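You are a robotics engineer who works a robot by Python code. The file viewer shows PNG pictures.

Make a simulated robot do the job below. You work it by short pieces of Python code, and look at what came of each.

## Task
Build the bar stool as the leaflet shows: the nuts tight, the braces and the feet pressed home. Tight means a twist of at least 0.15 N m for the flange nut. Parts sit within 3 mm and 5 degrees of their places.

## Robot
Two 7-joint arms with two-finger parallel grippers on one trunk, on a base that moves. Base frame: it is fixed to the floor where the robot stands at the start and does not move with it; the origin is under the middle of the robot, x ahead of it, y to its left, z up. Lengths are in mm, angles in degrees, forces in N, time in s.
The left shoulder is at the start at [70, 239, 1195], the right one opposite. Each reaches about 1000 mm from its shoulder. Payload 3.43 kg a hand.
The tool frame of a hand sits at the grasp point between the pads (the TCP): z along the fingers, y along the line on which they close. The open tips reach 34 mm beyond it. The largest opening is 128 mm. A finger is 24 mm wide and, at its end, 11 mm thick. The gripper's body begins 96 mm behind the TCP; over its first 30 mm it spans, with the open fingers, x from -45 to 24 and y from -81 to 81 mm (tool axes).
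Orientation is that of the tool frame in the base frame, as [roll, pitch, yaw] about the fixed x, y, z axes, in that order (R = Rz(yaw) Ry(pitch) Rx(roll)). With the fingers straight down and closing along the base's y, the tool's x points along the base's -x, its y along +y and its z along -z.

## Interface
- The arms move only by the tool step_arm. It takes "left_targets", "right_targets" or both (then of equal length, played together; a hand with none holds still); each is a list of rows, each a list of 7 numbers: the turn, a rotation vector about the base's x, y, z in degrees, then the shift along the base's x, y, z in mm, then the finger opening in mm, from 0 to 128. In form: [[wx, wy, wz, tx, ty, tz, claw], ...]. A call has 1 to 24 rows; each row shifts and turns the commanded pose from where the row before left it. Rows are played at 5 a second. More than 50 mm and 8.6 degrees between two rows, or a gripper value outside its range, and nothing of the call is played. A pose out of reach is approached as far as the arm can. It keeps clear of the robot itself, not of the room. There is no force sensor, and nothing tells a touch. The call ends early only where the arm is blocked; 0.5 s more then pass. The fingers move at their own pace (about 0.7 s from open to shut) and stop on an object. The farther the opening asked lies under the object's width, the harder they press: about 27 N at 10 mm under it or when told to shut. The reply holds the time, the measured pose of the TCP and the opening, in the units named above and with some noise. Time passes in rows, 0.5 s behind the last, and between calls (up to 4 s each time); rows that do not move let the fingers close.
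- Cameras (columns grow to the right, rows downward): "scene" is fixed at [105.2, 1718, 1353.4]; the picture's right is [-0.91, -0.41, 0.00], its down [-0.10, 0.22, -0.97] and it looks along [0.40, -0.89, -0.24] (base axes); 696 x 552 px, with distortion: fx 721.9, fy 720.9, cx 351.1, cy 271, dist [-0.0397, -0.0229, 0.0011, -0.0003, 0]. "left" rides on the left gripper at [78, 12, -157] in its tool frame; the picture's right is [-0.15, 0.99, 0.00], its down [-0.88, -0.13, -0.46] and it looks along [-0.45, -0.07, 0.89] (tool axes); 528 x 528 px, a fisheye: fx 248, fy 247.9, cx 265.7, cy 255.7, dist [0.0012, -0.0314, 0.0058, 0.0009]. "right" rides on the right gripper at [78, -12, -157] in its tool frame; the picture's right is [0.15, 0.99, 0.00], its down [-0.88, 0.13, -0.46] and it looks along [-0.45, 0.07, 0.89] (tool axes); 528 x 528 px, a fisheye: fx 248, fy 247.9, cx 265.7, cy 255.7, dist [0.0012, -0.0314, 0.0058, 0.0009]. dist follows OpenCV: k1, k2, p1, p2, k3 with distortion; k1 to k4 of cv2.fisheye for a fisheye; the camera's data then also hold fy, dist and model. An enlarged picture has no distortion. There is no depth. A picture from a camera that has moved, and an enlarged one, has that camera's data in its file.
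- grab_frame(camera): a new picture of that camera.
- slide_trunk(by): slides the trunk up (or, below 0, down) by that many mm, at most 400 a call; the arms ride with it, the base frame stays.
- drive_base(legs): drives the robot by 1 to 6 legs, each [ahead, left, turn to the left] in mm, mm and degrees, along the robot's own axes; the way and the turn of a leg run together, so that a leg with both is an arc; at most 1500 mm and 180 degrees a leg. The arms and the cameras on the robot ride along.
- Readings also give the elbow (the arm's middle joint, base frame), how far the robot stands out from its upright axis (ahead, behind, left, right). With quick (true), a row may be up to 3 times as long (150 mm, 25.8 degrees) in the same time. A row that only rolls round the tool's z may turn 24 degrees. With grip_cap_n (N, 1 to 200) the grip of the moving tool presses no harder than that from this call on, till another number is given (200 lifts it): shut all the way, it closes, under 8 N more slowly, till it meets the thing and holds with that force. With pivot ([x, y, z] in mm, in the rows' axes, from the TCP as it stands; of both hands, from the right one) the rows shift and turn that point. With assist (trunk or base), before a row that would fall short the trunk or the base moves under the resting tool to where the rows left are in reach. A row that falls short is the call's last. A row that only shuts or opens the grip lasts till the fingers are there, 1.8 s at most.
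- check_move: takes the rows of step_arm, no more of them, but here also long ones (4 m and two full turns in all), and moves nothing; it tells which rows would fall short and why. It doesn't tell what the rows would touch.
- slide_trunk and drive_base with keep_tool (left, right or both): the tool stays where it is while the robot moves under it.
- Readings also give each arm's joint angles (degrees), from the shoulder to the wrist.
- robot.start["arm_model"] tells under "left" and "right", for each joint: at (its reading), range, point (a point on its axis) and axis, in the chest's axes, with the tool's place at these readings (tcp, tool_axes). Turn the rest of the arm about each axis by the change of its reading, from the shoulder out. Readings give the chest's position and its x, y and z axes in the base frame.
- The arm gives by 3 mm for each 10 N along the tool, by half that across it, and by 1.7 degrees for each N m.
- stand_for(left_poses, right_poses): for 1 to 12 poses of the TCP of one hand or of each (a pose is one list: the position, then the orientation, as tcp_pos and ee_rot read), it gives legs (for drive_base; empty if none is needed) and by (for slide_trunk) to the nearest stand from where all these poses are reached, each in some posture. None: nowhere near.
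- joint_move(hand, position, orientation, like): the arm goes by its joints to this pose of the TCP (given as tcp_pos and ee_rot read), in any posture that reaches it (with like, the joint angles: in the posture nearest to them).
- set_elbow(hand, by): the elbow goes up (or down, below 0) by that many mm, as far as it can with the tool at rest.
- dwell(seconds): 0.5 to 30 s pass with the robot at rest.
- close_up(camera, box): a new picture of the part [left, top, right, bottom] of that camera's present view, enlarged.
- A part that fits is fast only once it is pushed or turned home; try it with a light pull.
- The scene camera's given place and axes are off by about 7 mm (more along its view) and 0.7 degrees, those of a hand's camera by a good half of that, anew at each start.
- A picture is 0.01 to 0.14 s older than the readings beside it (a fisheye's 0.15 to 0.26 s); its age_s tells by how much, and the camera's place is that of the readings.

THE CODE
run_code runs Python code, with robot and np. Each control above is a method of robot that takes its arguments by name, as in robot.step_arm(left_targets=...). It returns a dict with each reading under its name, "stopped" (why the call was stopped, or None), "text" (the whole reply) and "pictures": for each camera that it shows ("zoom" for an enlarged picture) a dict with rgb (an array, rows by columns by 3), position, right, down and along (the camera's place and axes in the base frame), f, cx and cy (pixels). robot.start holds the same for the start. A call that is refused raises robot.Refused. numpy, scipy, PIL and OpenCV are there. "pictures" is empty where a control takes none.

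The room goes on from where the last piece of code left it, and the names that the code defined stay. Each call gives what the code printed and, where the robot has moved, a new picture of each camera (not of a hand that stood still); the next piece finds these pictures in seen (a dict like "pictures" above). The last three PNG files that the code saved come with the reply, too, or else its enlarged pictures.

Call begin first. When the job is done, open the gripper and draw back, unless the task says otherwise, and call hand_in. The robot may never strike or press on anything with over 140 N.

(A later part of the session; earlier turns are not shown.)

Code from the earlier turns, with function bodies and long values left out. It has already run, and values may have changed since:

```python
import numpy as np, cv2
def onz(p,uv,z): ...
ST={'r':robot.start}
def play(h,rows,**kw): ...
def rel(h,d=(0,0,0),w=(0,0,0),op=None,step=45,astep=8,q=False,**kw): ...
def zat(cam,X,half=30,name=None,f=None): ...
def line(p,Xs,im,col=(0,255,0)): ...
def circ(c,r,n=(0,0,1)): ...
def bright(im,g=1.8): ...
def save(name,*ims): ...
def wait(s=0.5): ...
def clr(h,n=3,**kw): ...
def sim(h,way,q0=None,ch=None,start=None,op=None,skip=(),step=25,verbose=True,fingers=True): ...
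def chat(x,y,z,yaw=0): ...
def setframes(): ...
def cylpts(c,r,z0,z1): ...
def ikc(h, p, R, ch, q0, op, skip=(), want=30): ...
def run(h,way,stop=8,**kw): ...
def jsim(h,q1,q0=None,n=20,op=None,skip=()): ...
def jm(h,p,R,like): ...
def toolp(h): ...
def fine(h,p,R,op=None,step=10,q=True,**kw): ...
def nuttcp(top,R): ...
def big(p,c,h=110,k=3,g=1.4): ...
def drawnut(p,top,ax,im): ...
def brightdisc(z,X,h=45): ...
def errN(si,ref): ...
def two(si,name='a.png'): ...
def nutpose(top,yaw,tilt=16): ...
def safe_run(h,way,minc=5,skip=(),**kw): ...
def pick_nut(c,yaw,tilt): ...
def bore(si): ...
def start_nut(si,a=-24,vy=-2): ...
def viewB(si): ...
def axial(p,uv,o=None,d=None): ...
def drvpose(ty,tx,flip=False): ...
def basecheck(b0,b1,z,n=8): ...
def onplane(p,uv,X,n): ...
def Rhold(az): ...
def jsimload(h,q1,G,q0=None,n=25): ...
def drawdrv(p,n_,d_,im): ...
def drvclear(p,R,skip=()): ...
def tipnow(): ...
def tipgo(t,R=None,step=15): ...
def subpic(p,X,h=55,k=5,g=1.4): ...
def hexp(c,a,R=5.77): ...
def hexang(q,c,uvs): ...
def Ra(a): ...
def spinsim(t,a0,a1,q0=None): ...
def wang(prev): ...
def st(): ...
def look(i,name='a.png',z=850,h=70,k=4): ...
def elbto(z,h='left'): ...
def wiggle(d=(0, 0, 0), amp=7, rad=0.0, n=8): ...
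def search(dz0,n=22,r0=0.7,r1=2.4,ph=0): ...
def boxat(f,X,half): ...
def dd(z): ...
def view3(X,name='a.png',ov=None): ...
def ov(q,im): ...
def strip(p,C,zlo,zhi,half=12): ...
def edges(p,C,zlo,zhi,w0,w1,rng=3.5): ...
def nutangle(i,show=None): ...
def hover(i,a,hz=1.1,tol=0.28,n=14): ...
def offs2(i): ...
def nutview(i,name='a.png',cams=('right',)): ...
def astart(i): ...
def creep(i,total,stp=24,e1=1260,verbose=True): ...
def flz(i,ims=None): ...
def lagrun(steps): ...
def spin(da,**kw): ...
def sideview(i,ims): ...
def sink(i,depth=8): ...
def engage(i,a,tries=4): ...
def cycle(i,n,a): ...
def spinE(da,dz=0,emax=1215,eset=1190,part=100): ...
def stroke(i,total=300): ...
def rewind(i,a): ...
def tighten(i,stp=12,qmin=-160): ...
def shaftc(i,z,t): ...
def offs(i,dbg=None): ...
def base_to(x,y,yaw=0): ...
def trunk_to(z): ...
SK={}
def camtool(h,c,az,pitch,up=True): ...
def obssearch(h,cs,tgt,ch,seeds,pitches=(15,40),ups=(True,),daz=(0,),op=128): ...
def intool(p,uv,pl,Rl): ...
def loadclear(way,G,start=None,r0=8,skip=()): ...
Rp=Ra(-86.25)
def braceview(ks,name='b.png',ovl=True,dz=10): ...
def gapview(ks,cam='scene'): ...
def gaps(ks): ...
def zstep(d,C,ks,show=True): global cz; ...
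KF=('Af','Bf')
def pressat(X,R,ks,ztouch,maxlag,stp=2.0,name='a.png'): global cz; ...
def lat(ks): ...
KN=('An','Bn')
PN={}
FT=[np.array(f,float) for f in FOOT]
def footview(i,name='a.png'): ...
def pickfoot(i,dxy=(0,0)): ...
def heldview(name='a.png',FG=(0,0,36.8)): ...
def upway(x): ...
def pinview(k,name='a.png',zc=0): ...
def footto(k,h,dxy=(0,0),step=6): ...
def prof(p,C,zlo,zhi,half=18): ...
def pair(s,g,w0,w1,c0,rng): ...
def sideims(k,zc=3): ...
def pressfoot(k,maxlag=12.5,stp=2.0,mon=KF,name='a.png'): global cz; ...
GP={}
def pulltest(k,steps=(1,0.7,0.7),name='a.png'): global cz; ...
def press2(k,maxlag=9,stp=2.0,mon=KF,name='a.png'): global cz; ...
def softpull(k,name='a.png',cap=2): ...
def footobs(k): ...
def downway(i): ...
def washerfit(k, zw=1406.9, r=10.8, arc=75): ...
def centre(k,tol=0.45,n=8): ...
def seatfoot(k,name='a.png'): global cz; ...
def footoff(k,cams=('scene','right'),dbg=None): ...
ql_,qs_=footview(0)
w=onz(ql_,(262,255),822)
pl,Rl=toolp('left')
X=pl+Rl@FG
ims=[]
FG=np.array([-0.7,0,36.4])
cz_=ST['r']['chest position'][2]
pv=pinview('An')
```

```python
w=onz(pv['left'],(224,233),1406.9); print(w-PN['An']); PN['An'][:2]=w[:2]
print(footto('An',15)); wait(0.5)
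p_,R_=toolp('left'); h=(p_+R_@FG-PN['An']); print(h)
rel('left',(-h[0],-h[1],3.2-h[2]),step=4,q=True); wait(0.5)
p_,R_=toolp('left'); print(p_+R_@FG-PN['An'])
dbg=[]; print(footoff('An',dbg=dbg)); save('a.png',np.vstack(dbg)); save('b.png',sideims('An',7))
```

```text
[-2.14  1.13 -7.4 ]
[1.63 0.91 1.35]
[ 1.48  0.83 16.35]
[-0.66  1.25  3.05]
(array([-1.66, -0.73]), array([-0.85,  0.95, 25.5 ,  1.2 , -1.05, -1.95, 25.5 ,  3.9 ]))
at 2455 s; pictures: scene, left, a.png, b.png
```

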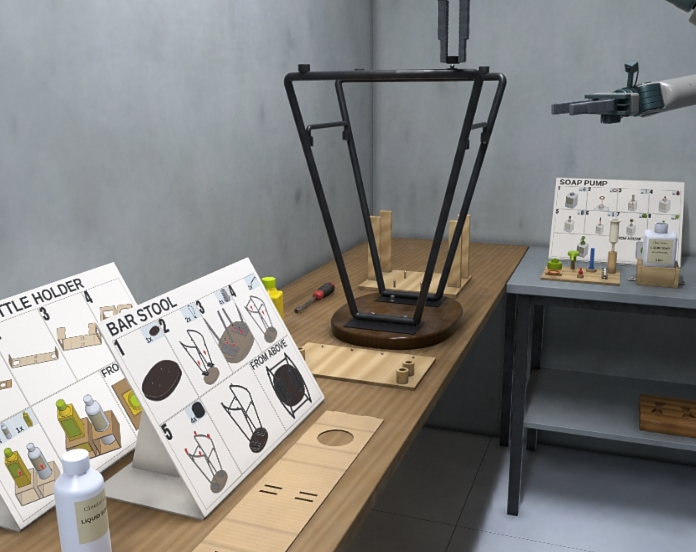

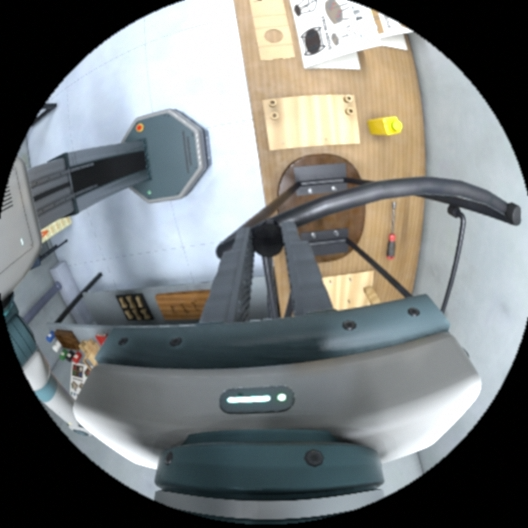

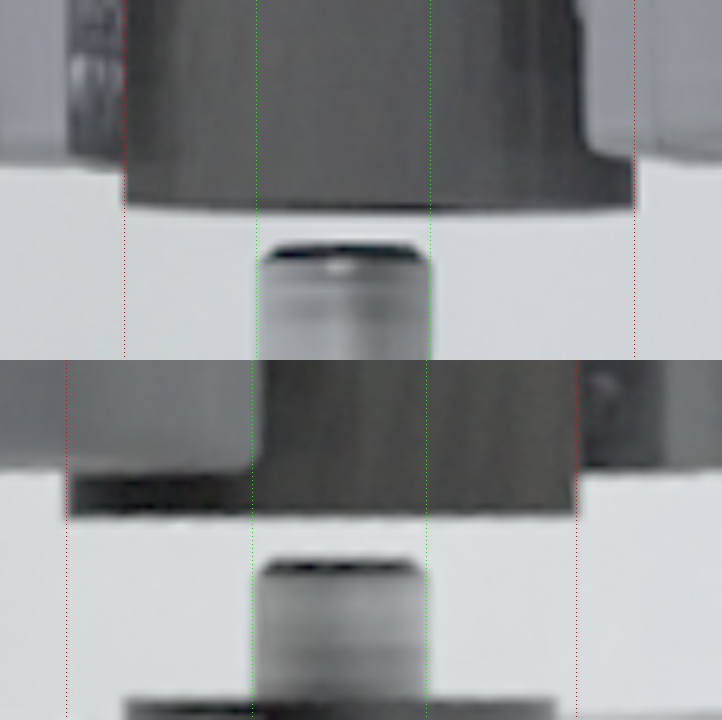

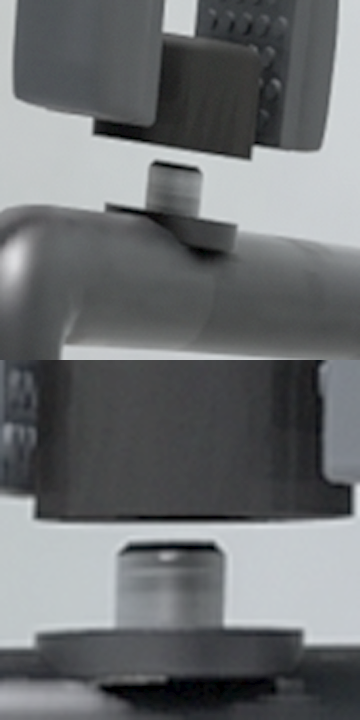

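```python
ok=centre('An'); print(ok)
if ok: seatfoot('An')
```

```text
[-1.66 -0.73] [-0.85  0.95 25.5   1.2  -1.05 -1.95 25.5   3.9 ]
   [-0.7  -0.28] [-0.85 -0.1  25.6   1.2  -1.15 -1.55 25.5   3.9 ]
   [ 0.09 -0.13] [-0.85 -0.9  25.6   1.2  -1.25 -1.1  25.4   3.9 ]
True
[ 1.35  0.19 -1.46] lag 0.9
[ 1.03  0.27 -3.77] lag 1.2
[ 1.76  1.24 -6.03] lag 1.6
at 2460 s; pictures: scene, left, a.png
```

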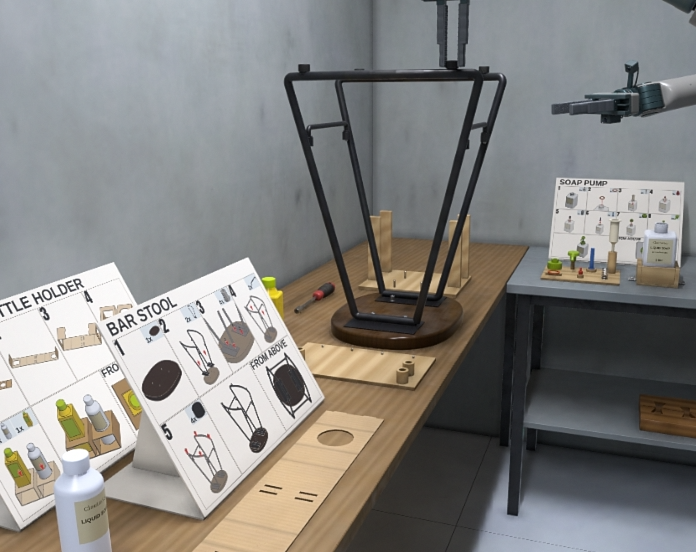

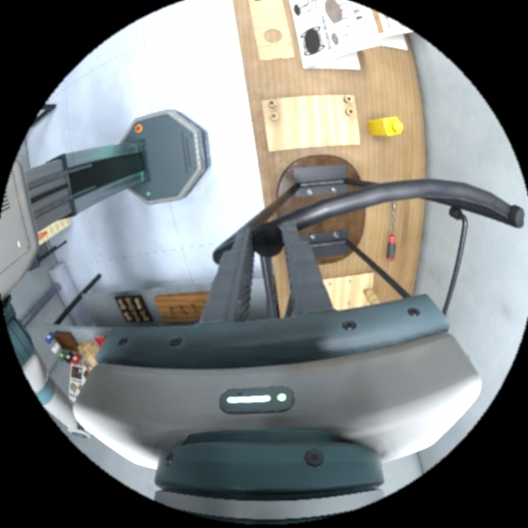

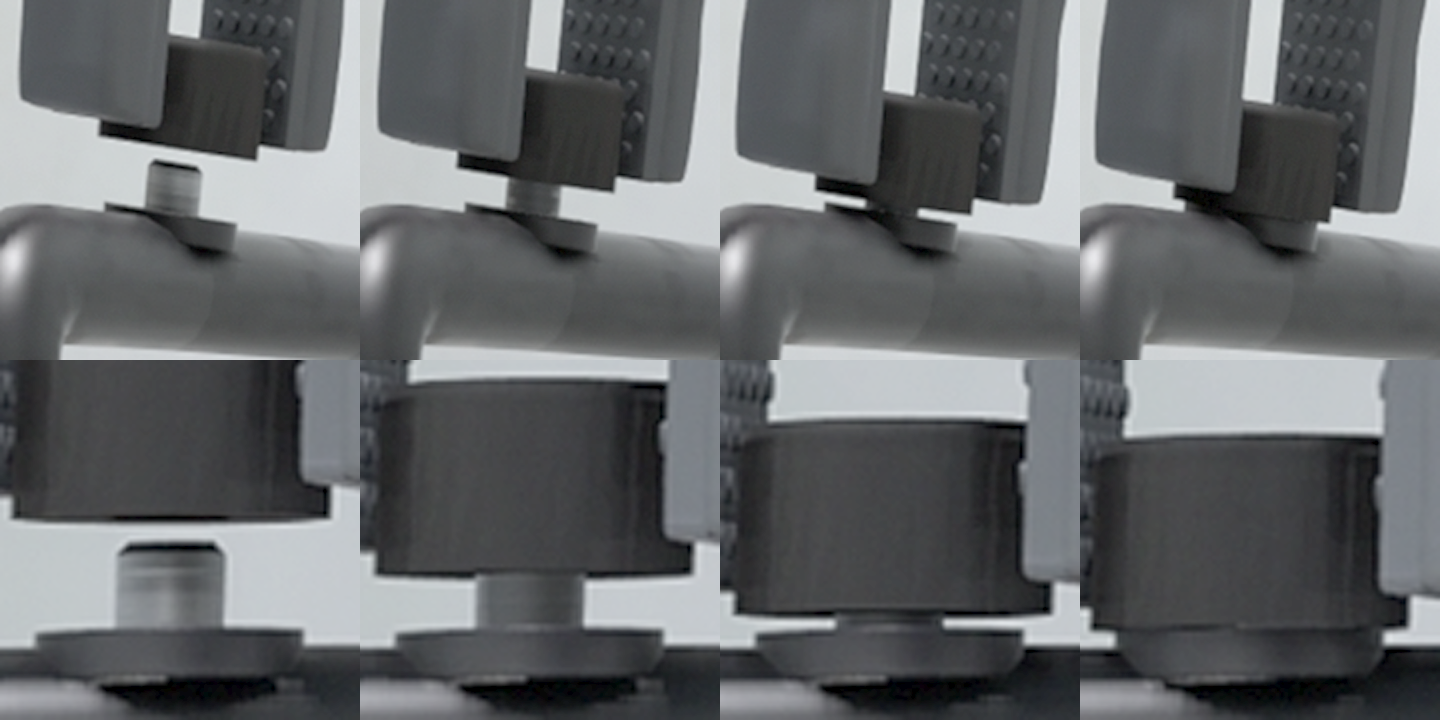

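```python
rel('left',(0,0,1.2),q=True); wait(0.5); p_,R_=toolp('left'); print(p_+R_@FG-PN['An'])
GP['An']=pressfoot('An',maxlag=11); print(GP)
```

```text
[ 1.76  1.31 -6.03]
[-0.51 -0.09  1.29] lag 0.9 [-0.05  0.    0.01 -0.01]
[-0.65 -1.39  0.55] lag 2.2 [-0.05 -0.05  0.01 -0.01]
[-0.59 -1.28  0.55] lag 4.1 [-0.1  0.   0.   0. ]
[-0.7  -1.2   0.52] lag 6.1 [-0.1  -0.05  0.01  0.01]
[-0.6  -0.63  0.43] lag 8.0 [-0.05 -0.05  0.03  0.01]
[-0.59 -0.46  0.35] lag 9.9 [-0.05 -0.05  0.03  0.  ]
[-1.29 -0.61  0.57] lag 12.2 [-0.05  0.    0.04  0.01]
after [-0.05  0.    0.01  0.  ]
{'Af': array([ 873.87,  293.64, 1444.23]), 'Bf': array([ 896.41,  -55.4 , 1445.6 ]), 'Bn': array([ 573.3,  -75.4, 1445.2]), 'An': array([ 551.44,  271.86, 1444.67])}
at 2477 s; pictures: scene, left, a.png
```

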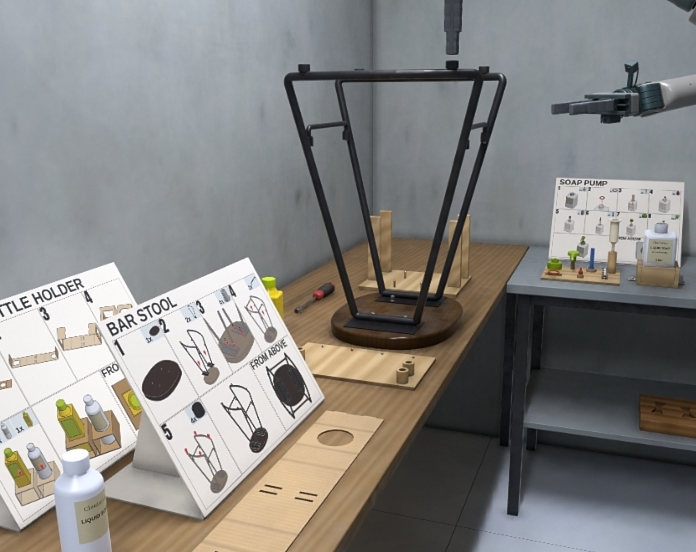

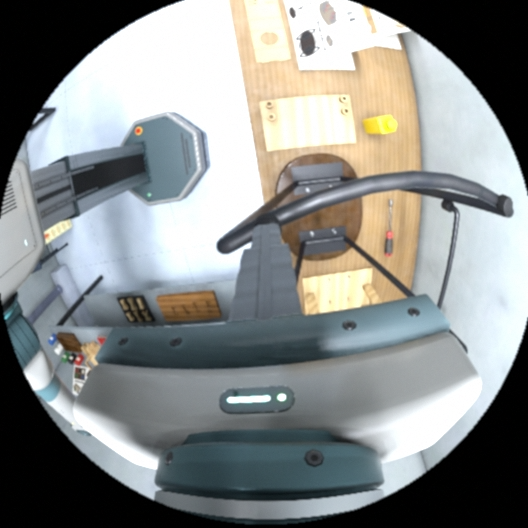

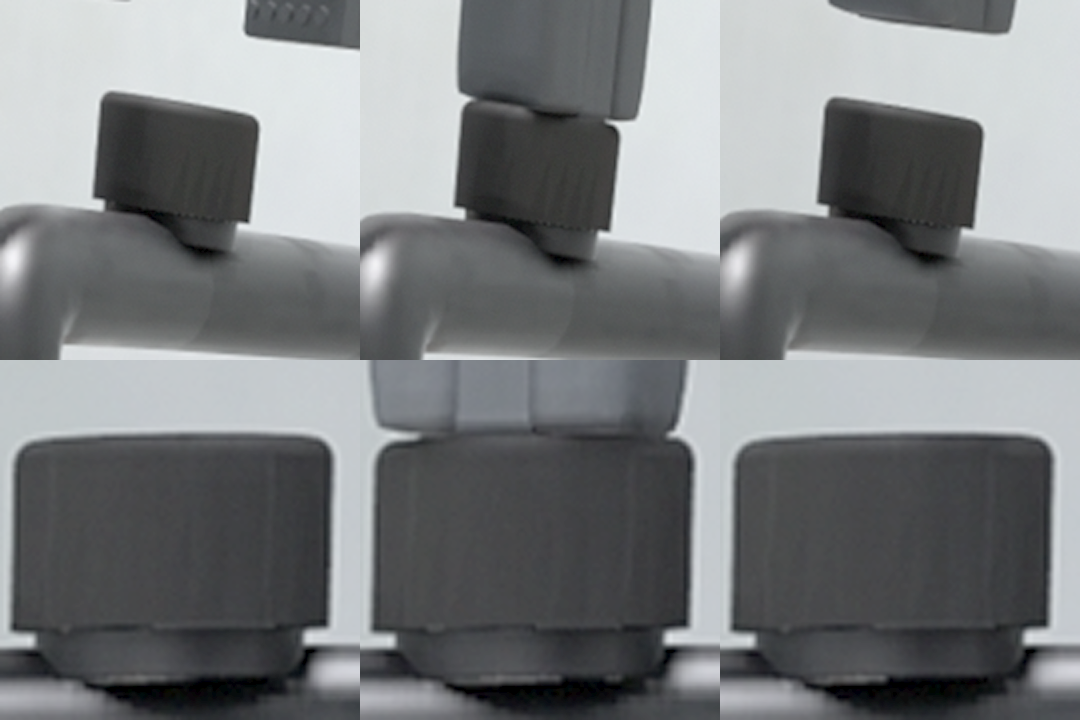

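```python
GP['An']=np.array([550.9,271.2,1445.0])
softpull('An','b.png')
```

```text
op 25.8 25.7 [-1.23  1.29  3.71]
at 2488 s; pictures: scene, left, b.png
```

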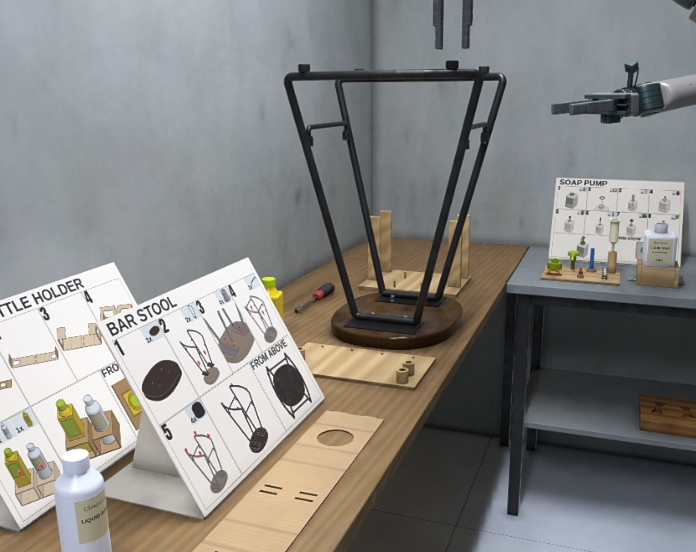

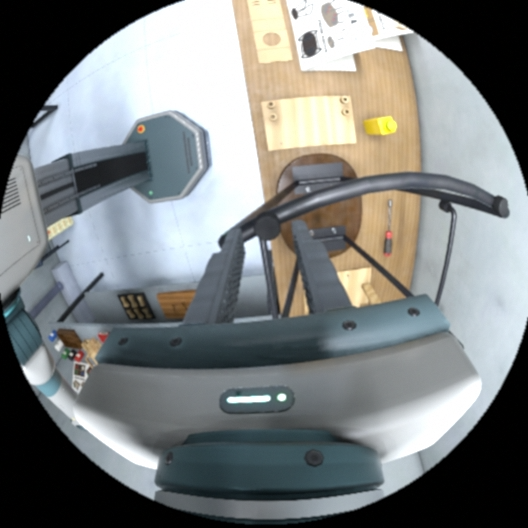

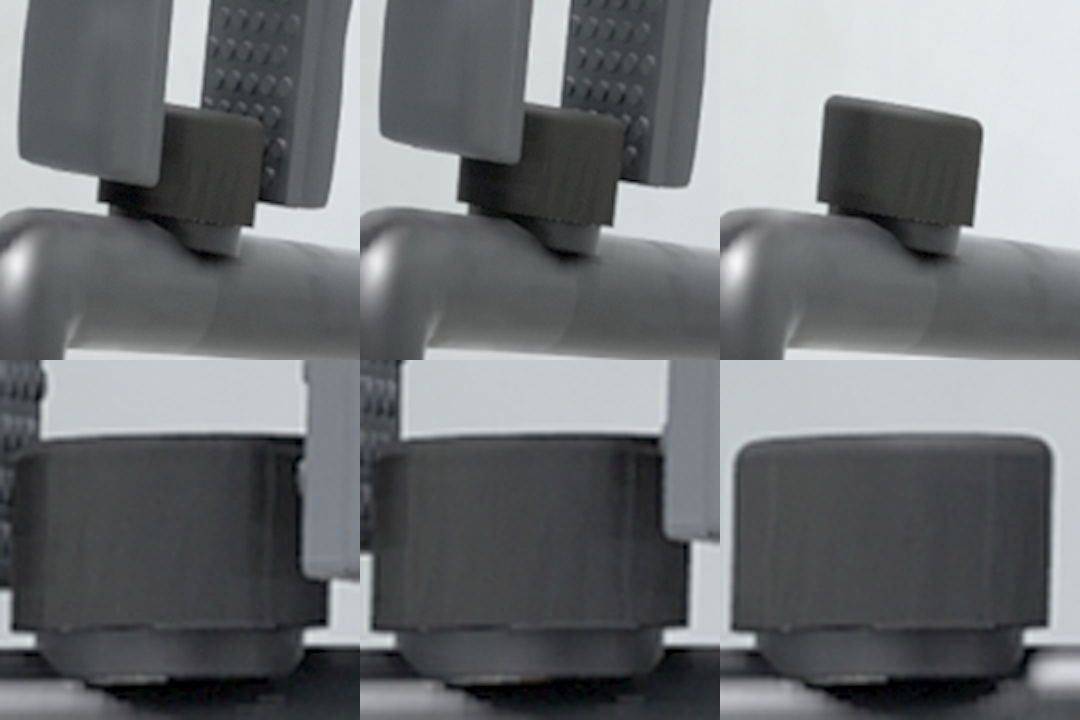

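```python
footobs('An')
p_=toolp('left')[0]
ok=safe_run('left',[([p_[0],p_[1],1520],Rp),([490,440,1520],Rp),([400,600,1515],Rp)],op=80)
wait(0.5)
z1=robot.close_up(camera='scene',box=[95,255,330,520])['pictures']['zoom']['rgb']
z2=robot.close_up(camera='scene',box=[250,45,560,355])['pictures']['zoom']['rgb']
save('a.png',z1); save('b.png',z2)
print('gaps',gaps(KF),gaps(KN))
```

```text
[ 550.62  272.45 1520.  ] err 0.0 (66.8, 'tip-1', 'FAn') q [ 122.   -2.  -99.   55.  122. -101.  -29.] elb [ 350.  533. 1677.]
[ 490.  440. 1520.] err 0.0 (65.9, 'tip1', 'FAn') q [126.  24. -99.  87. 123. -98. -23.] elb [ 314.  721. 1691.]
[ 400.  600. 1515.] err 0.0 (184.2, 'tip1', 'FAn') q [ 132.   48.  -99.  107.  124. -103.  -25.] elb [ 222.  872. 1660.]
at [ 552.6  271.3 1521.8] q [ 122.   -2.  -98.   55.  121. -101.  -29.] elb [ 351.  537. 1678.] [(67.2, 'tip-1', 'FAn'), (70.7, 'tip1', 'FAn')]
at [ 487.7  437.9 1519.7] q [127.  24. -98.  88. 123. -98. -22.] elb [ 311.  727. 1690.] [(160.5, 'tip1', 'FAn'), (167.0, 'tip1', 'Atube')]
at [ 402.3  602.2 1513.7] q [ 131.   47.  -98.  108.  124. -103.  -24.] elb [ 225.  876. 1659.] [(329.6, 'tip1', 'FAn'), (332.8, 'fin1', 'FAn')]
gaps [3.45, 3.35] [15.5, 3.0]
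at 2492 s; pictures: scene, left, a.png, b.png
```

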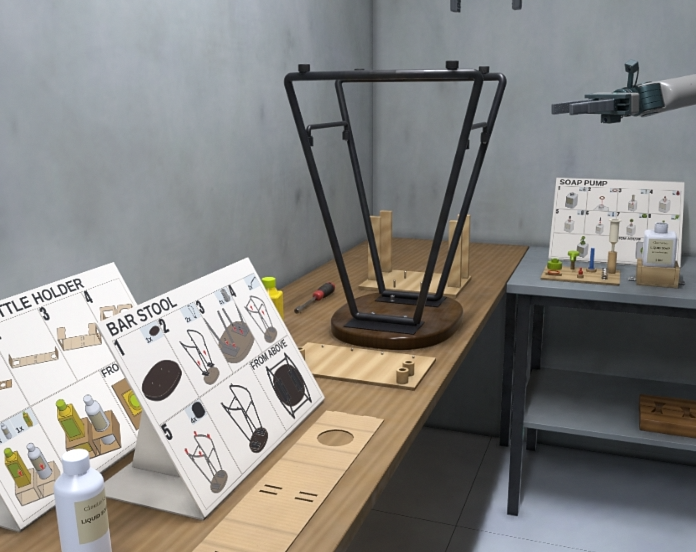

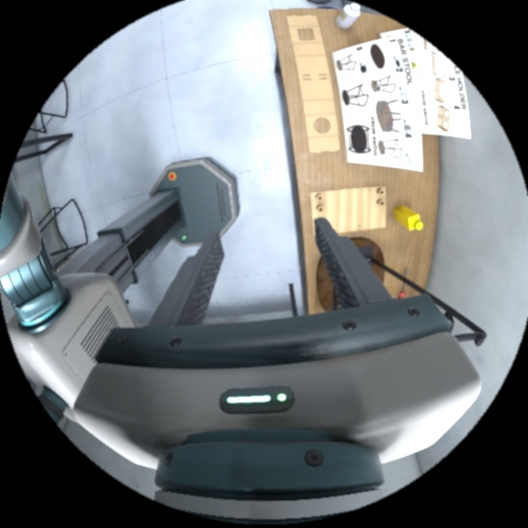

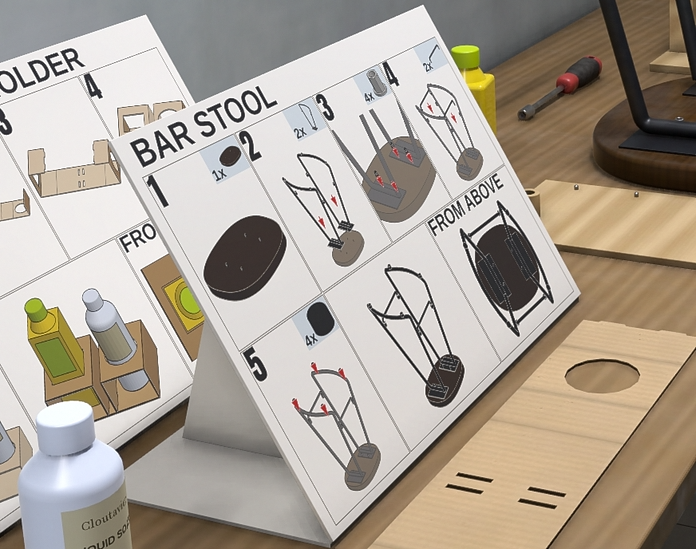

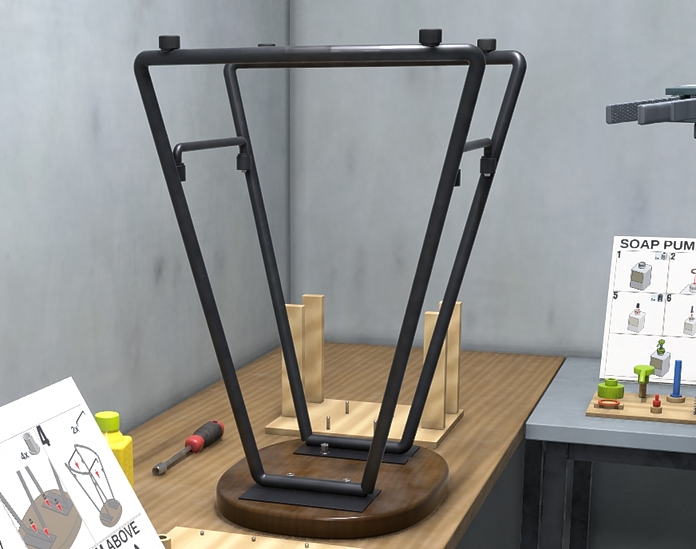

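```python
ims=[];ims2=[]
for k in ['An','Bn','Af','Bf']:
    z=zat('right',SK[k],33); d=np.linalg.norm(z['position']-SK[k]); q=subpic(z,SK[k],110,2,g=1.6); ims.append(cv2.resize(q['rgb'],(400,400)))
    C=PN[k]; z=zat('right',C,33); q=subpic(z,C,110,2,g=1.6); ims2.append(cv2.resize(q['rgb'],(400,400)))
save('a.png',np.vstack([np.hstack(ims),np.hstack(ims2)]))
z=robot.close_up(camera='scene',box=[340,275,450,345])['pictures']['zoom']['rgb']; save('b.png',bright(z,1.5))
```

```text
at 2492 s; pictures: a.png, b.png
```

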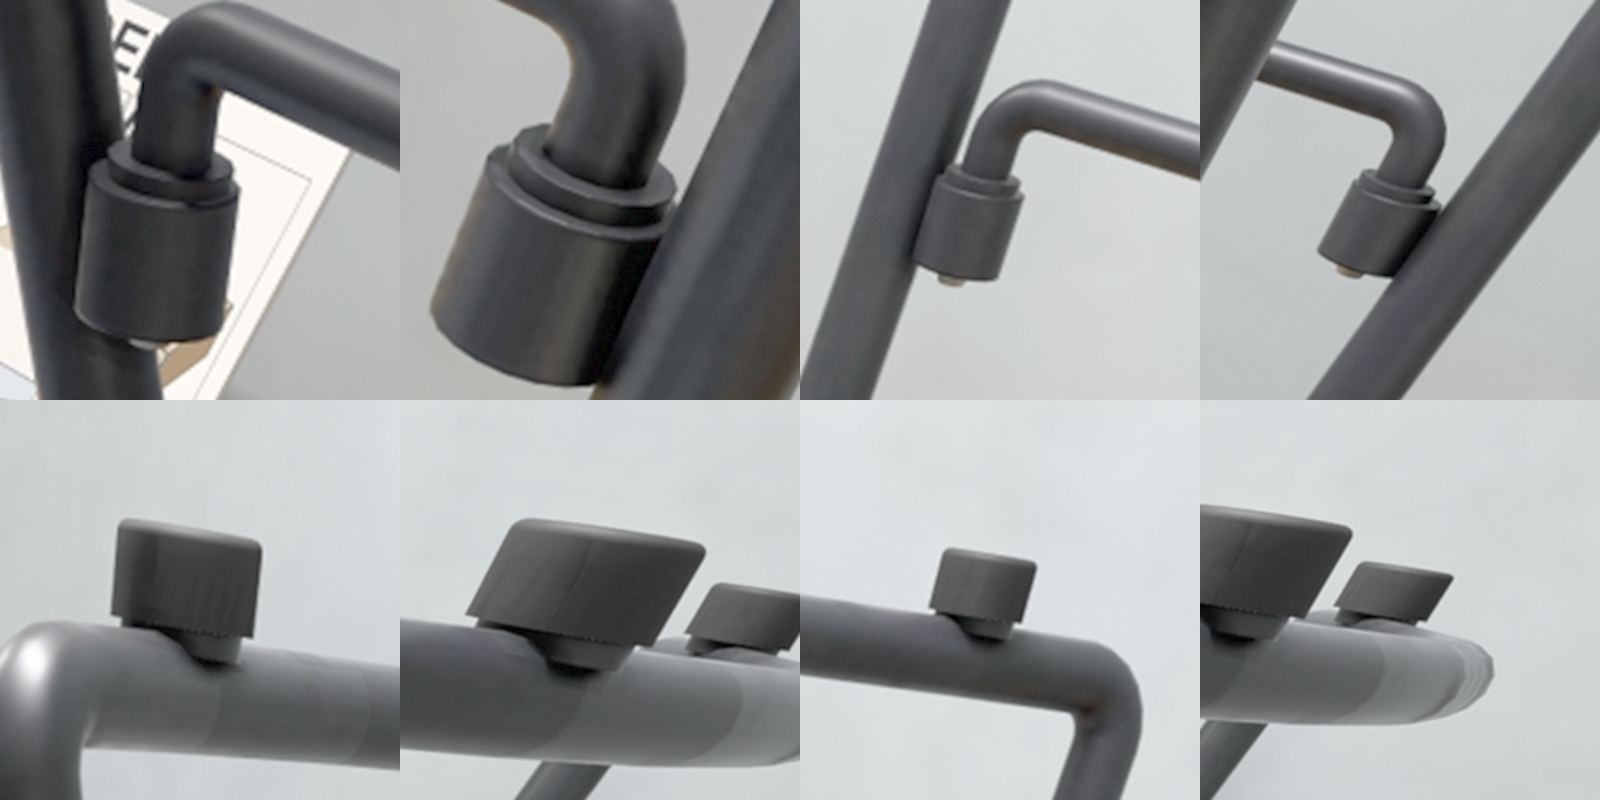

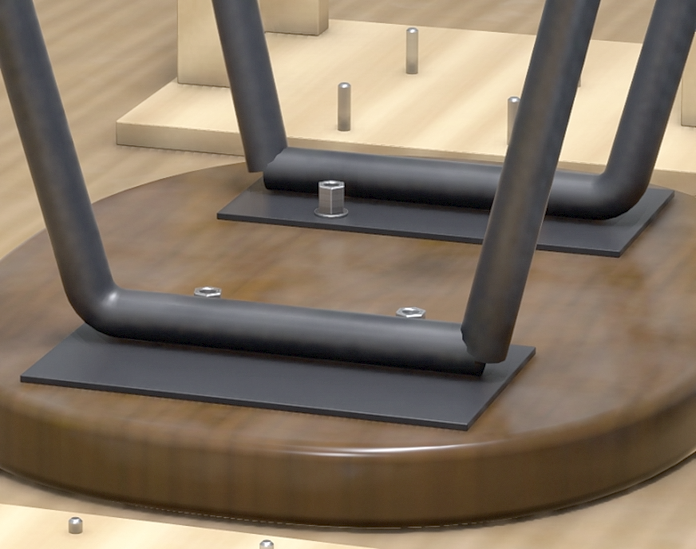

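```python
play('right',[[0,0,0,0,0,0,80.]]); base_to(-200,345); wait(1.0)
f=robot.grab_frame(camera='scene')['pictures']['scene']['rgb']; s0=robot.start['pictures']['scene']['rgb']
save('a.png',s0,f)
print(toolp('left')[0],toolp('right')[0],ST['r']['left_opening'],ST['r']['right_opening'],gaps(KF))
```

```text
base [-196.5, 347.5, 0.1] [-189.9, 342.8, 1451.8]
[ 291.02  600.89 1514.61] [ 239.41  -29.68 1324.33] 79.5 79.8 [3.45, 3.35]
at 2496 s; pictures: scene, right, left, a.png
```

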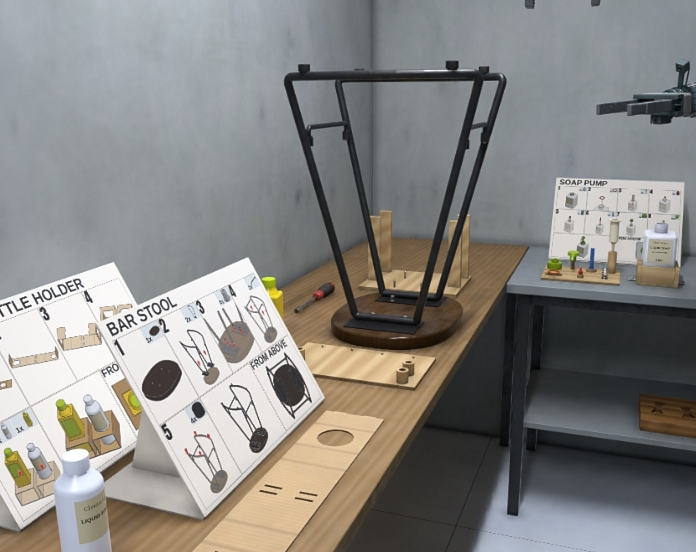

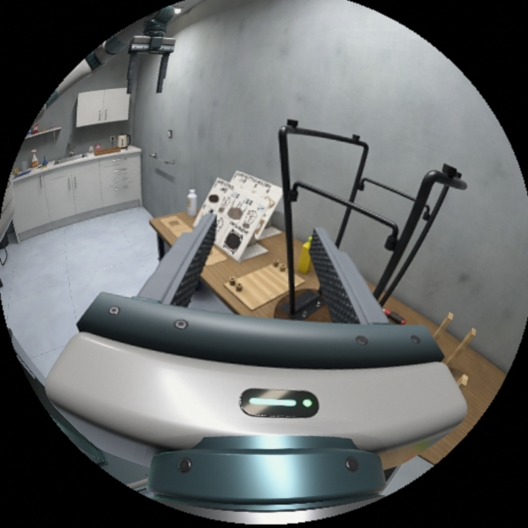

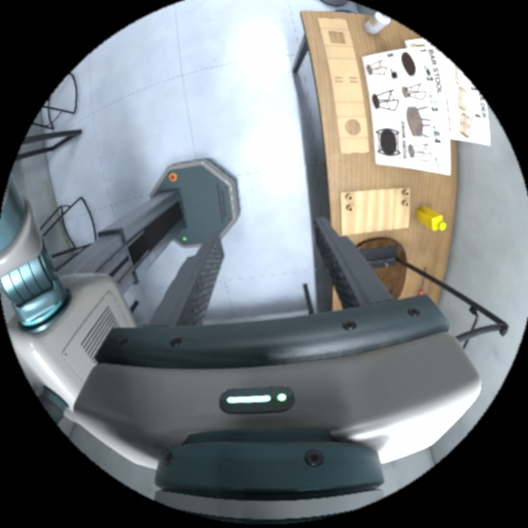

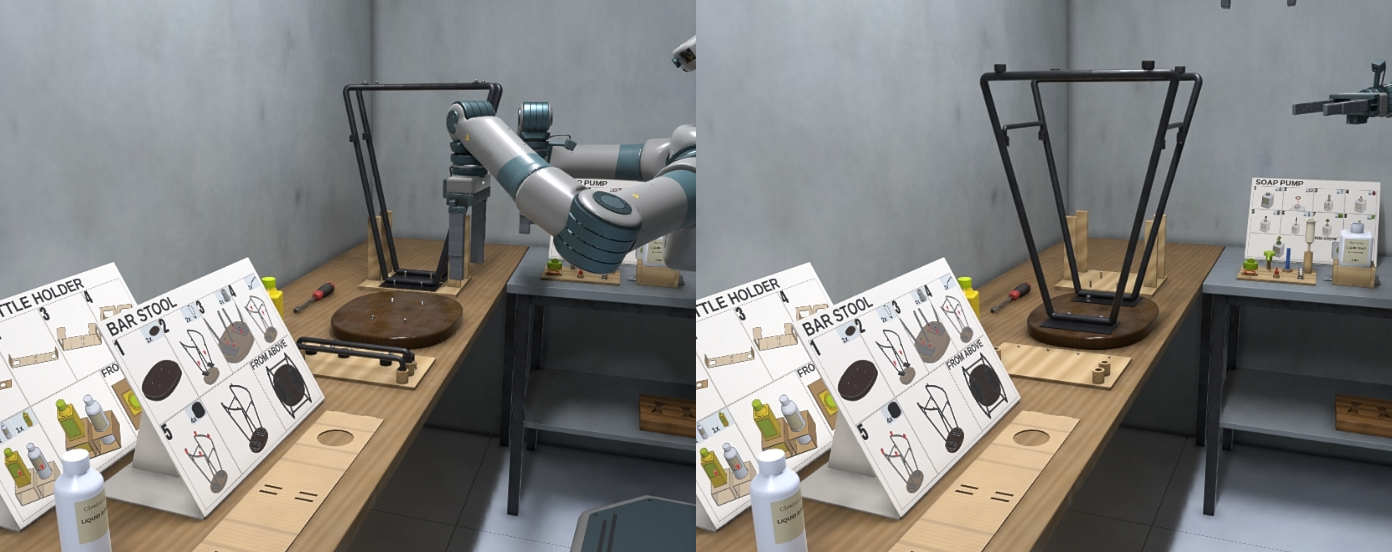

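Request:
hand_in()

```text
Handed in.
```

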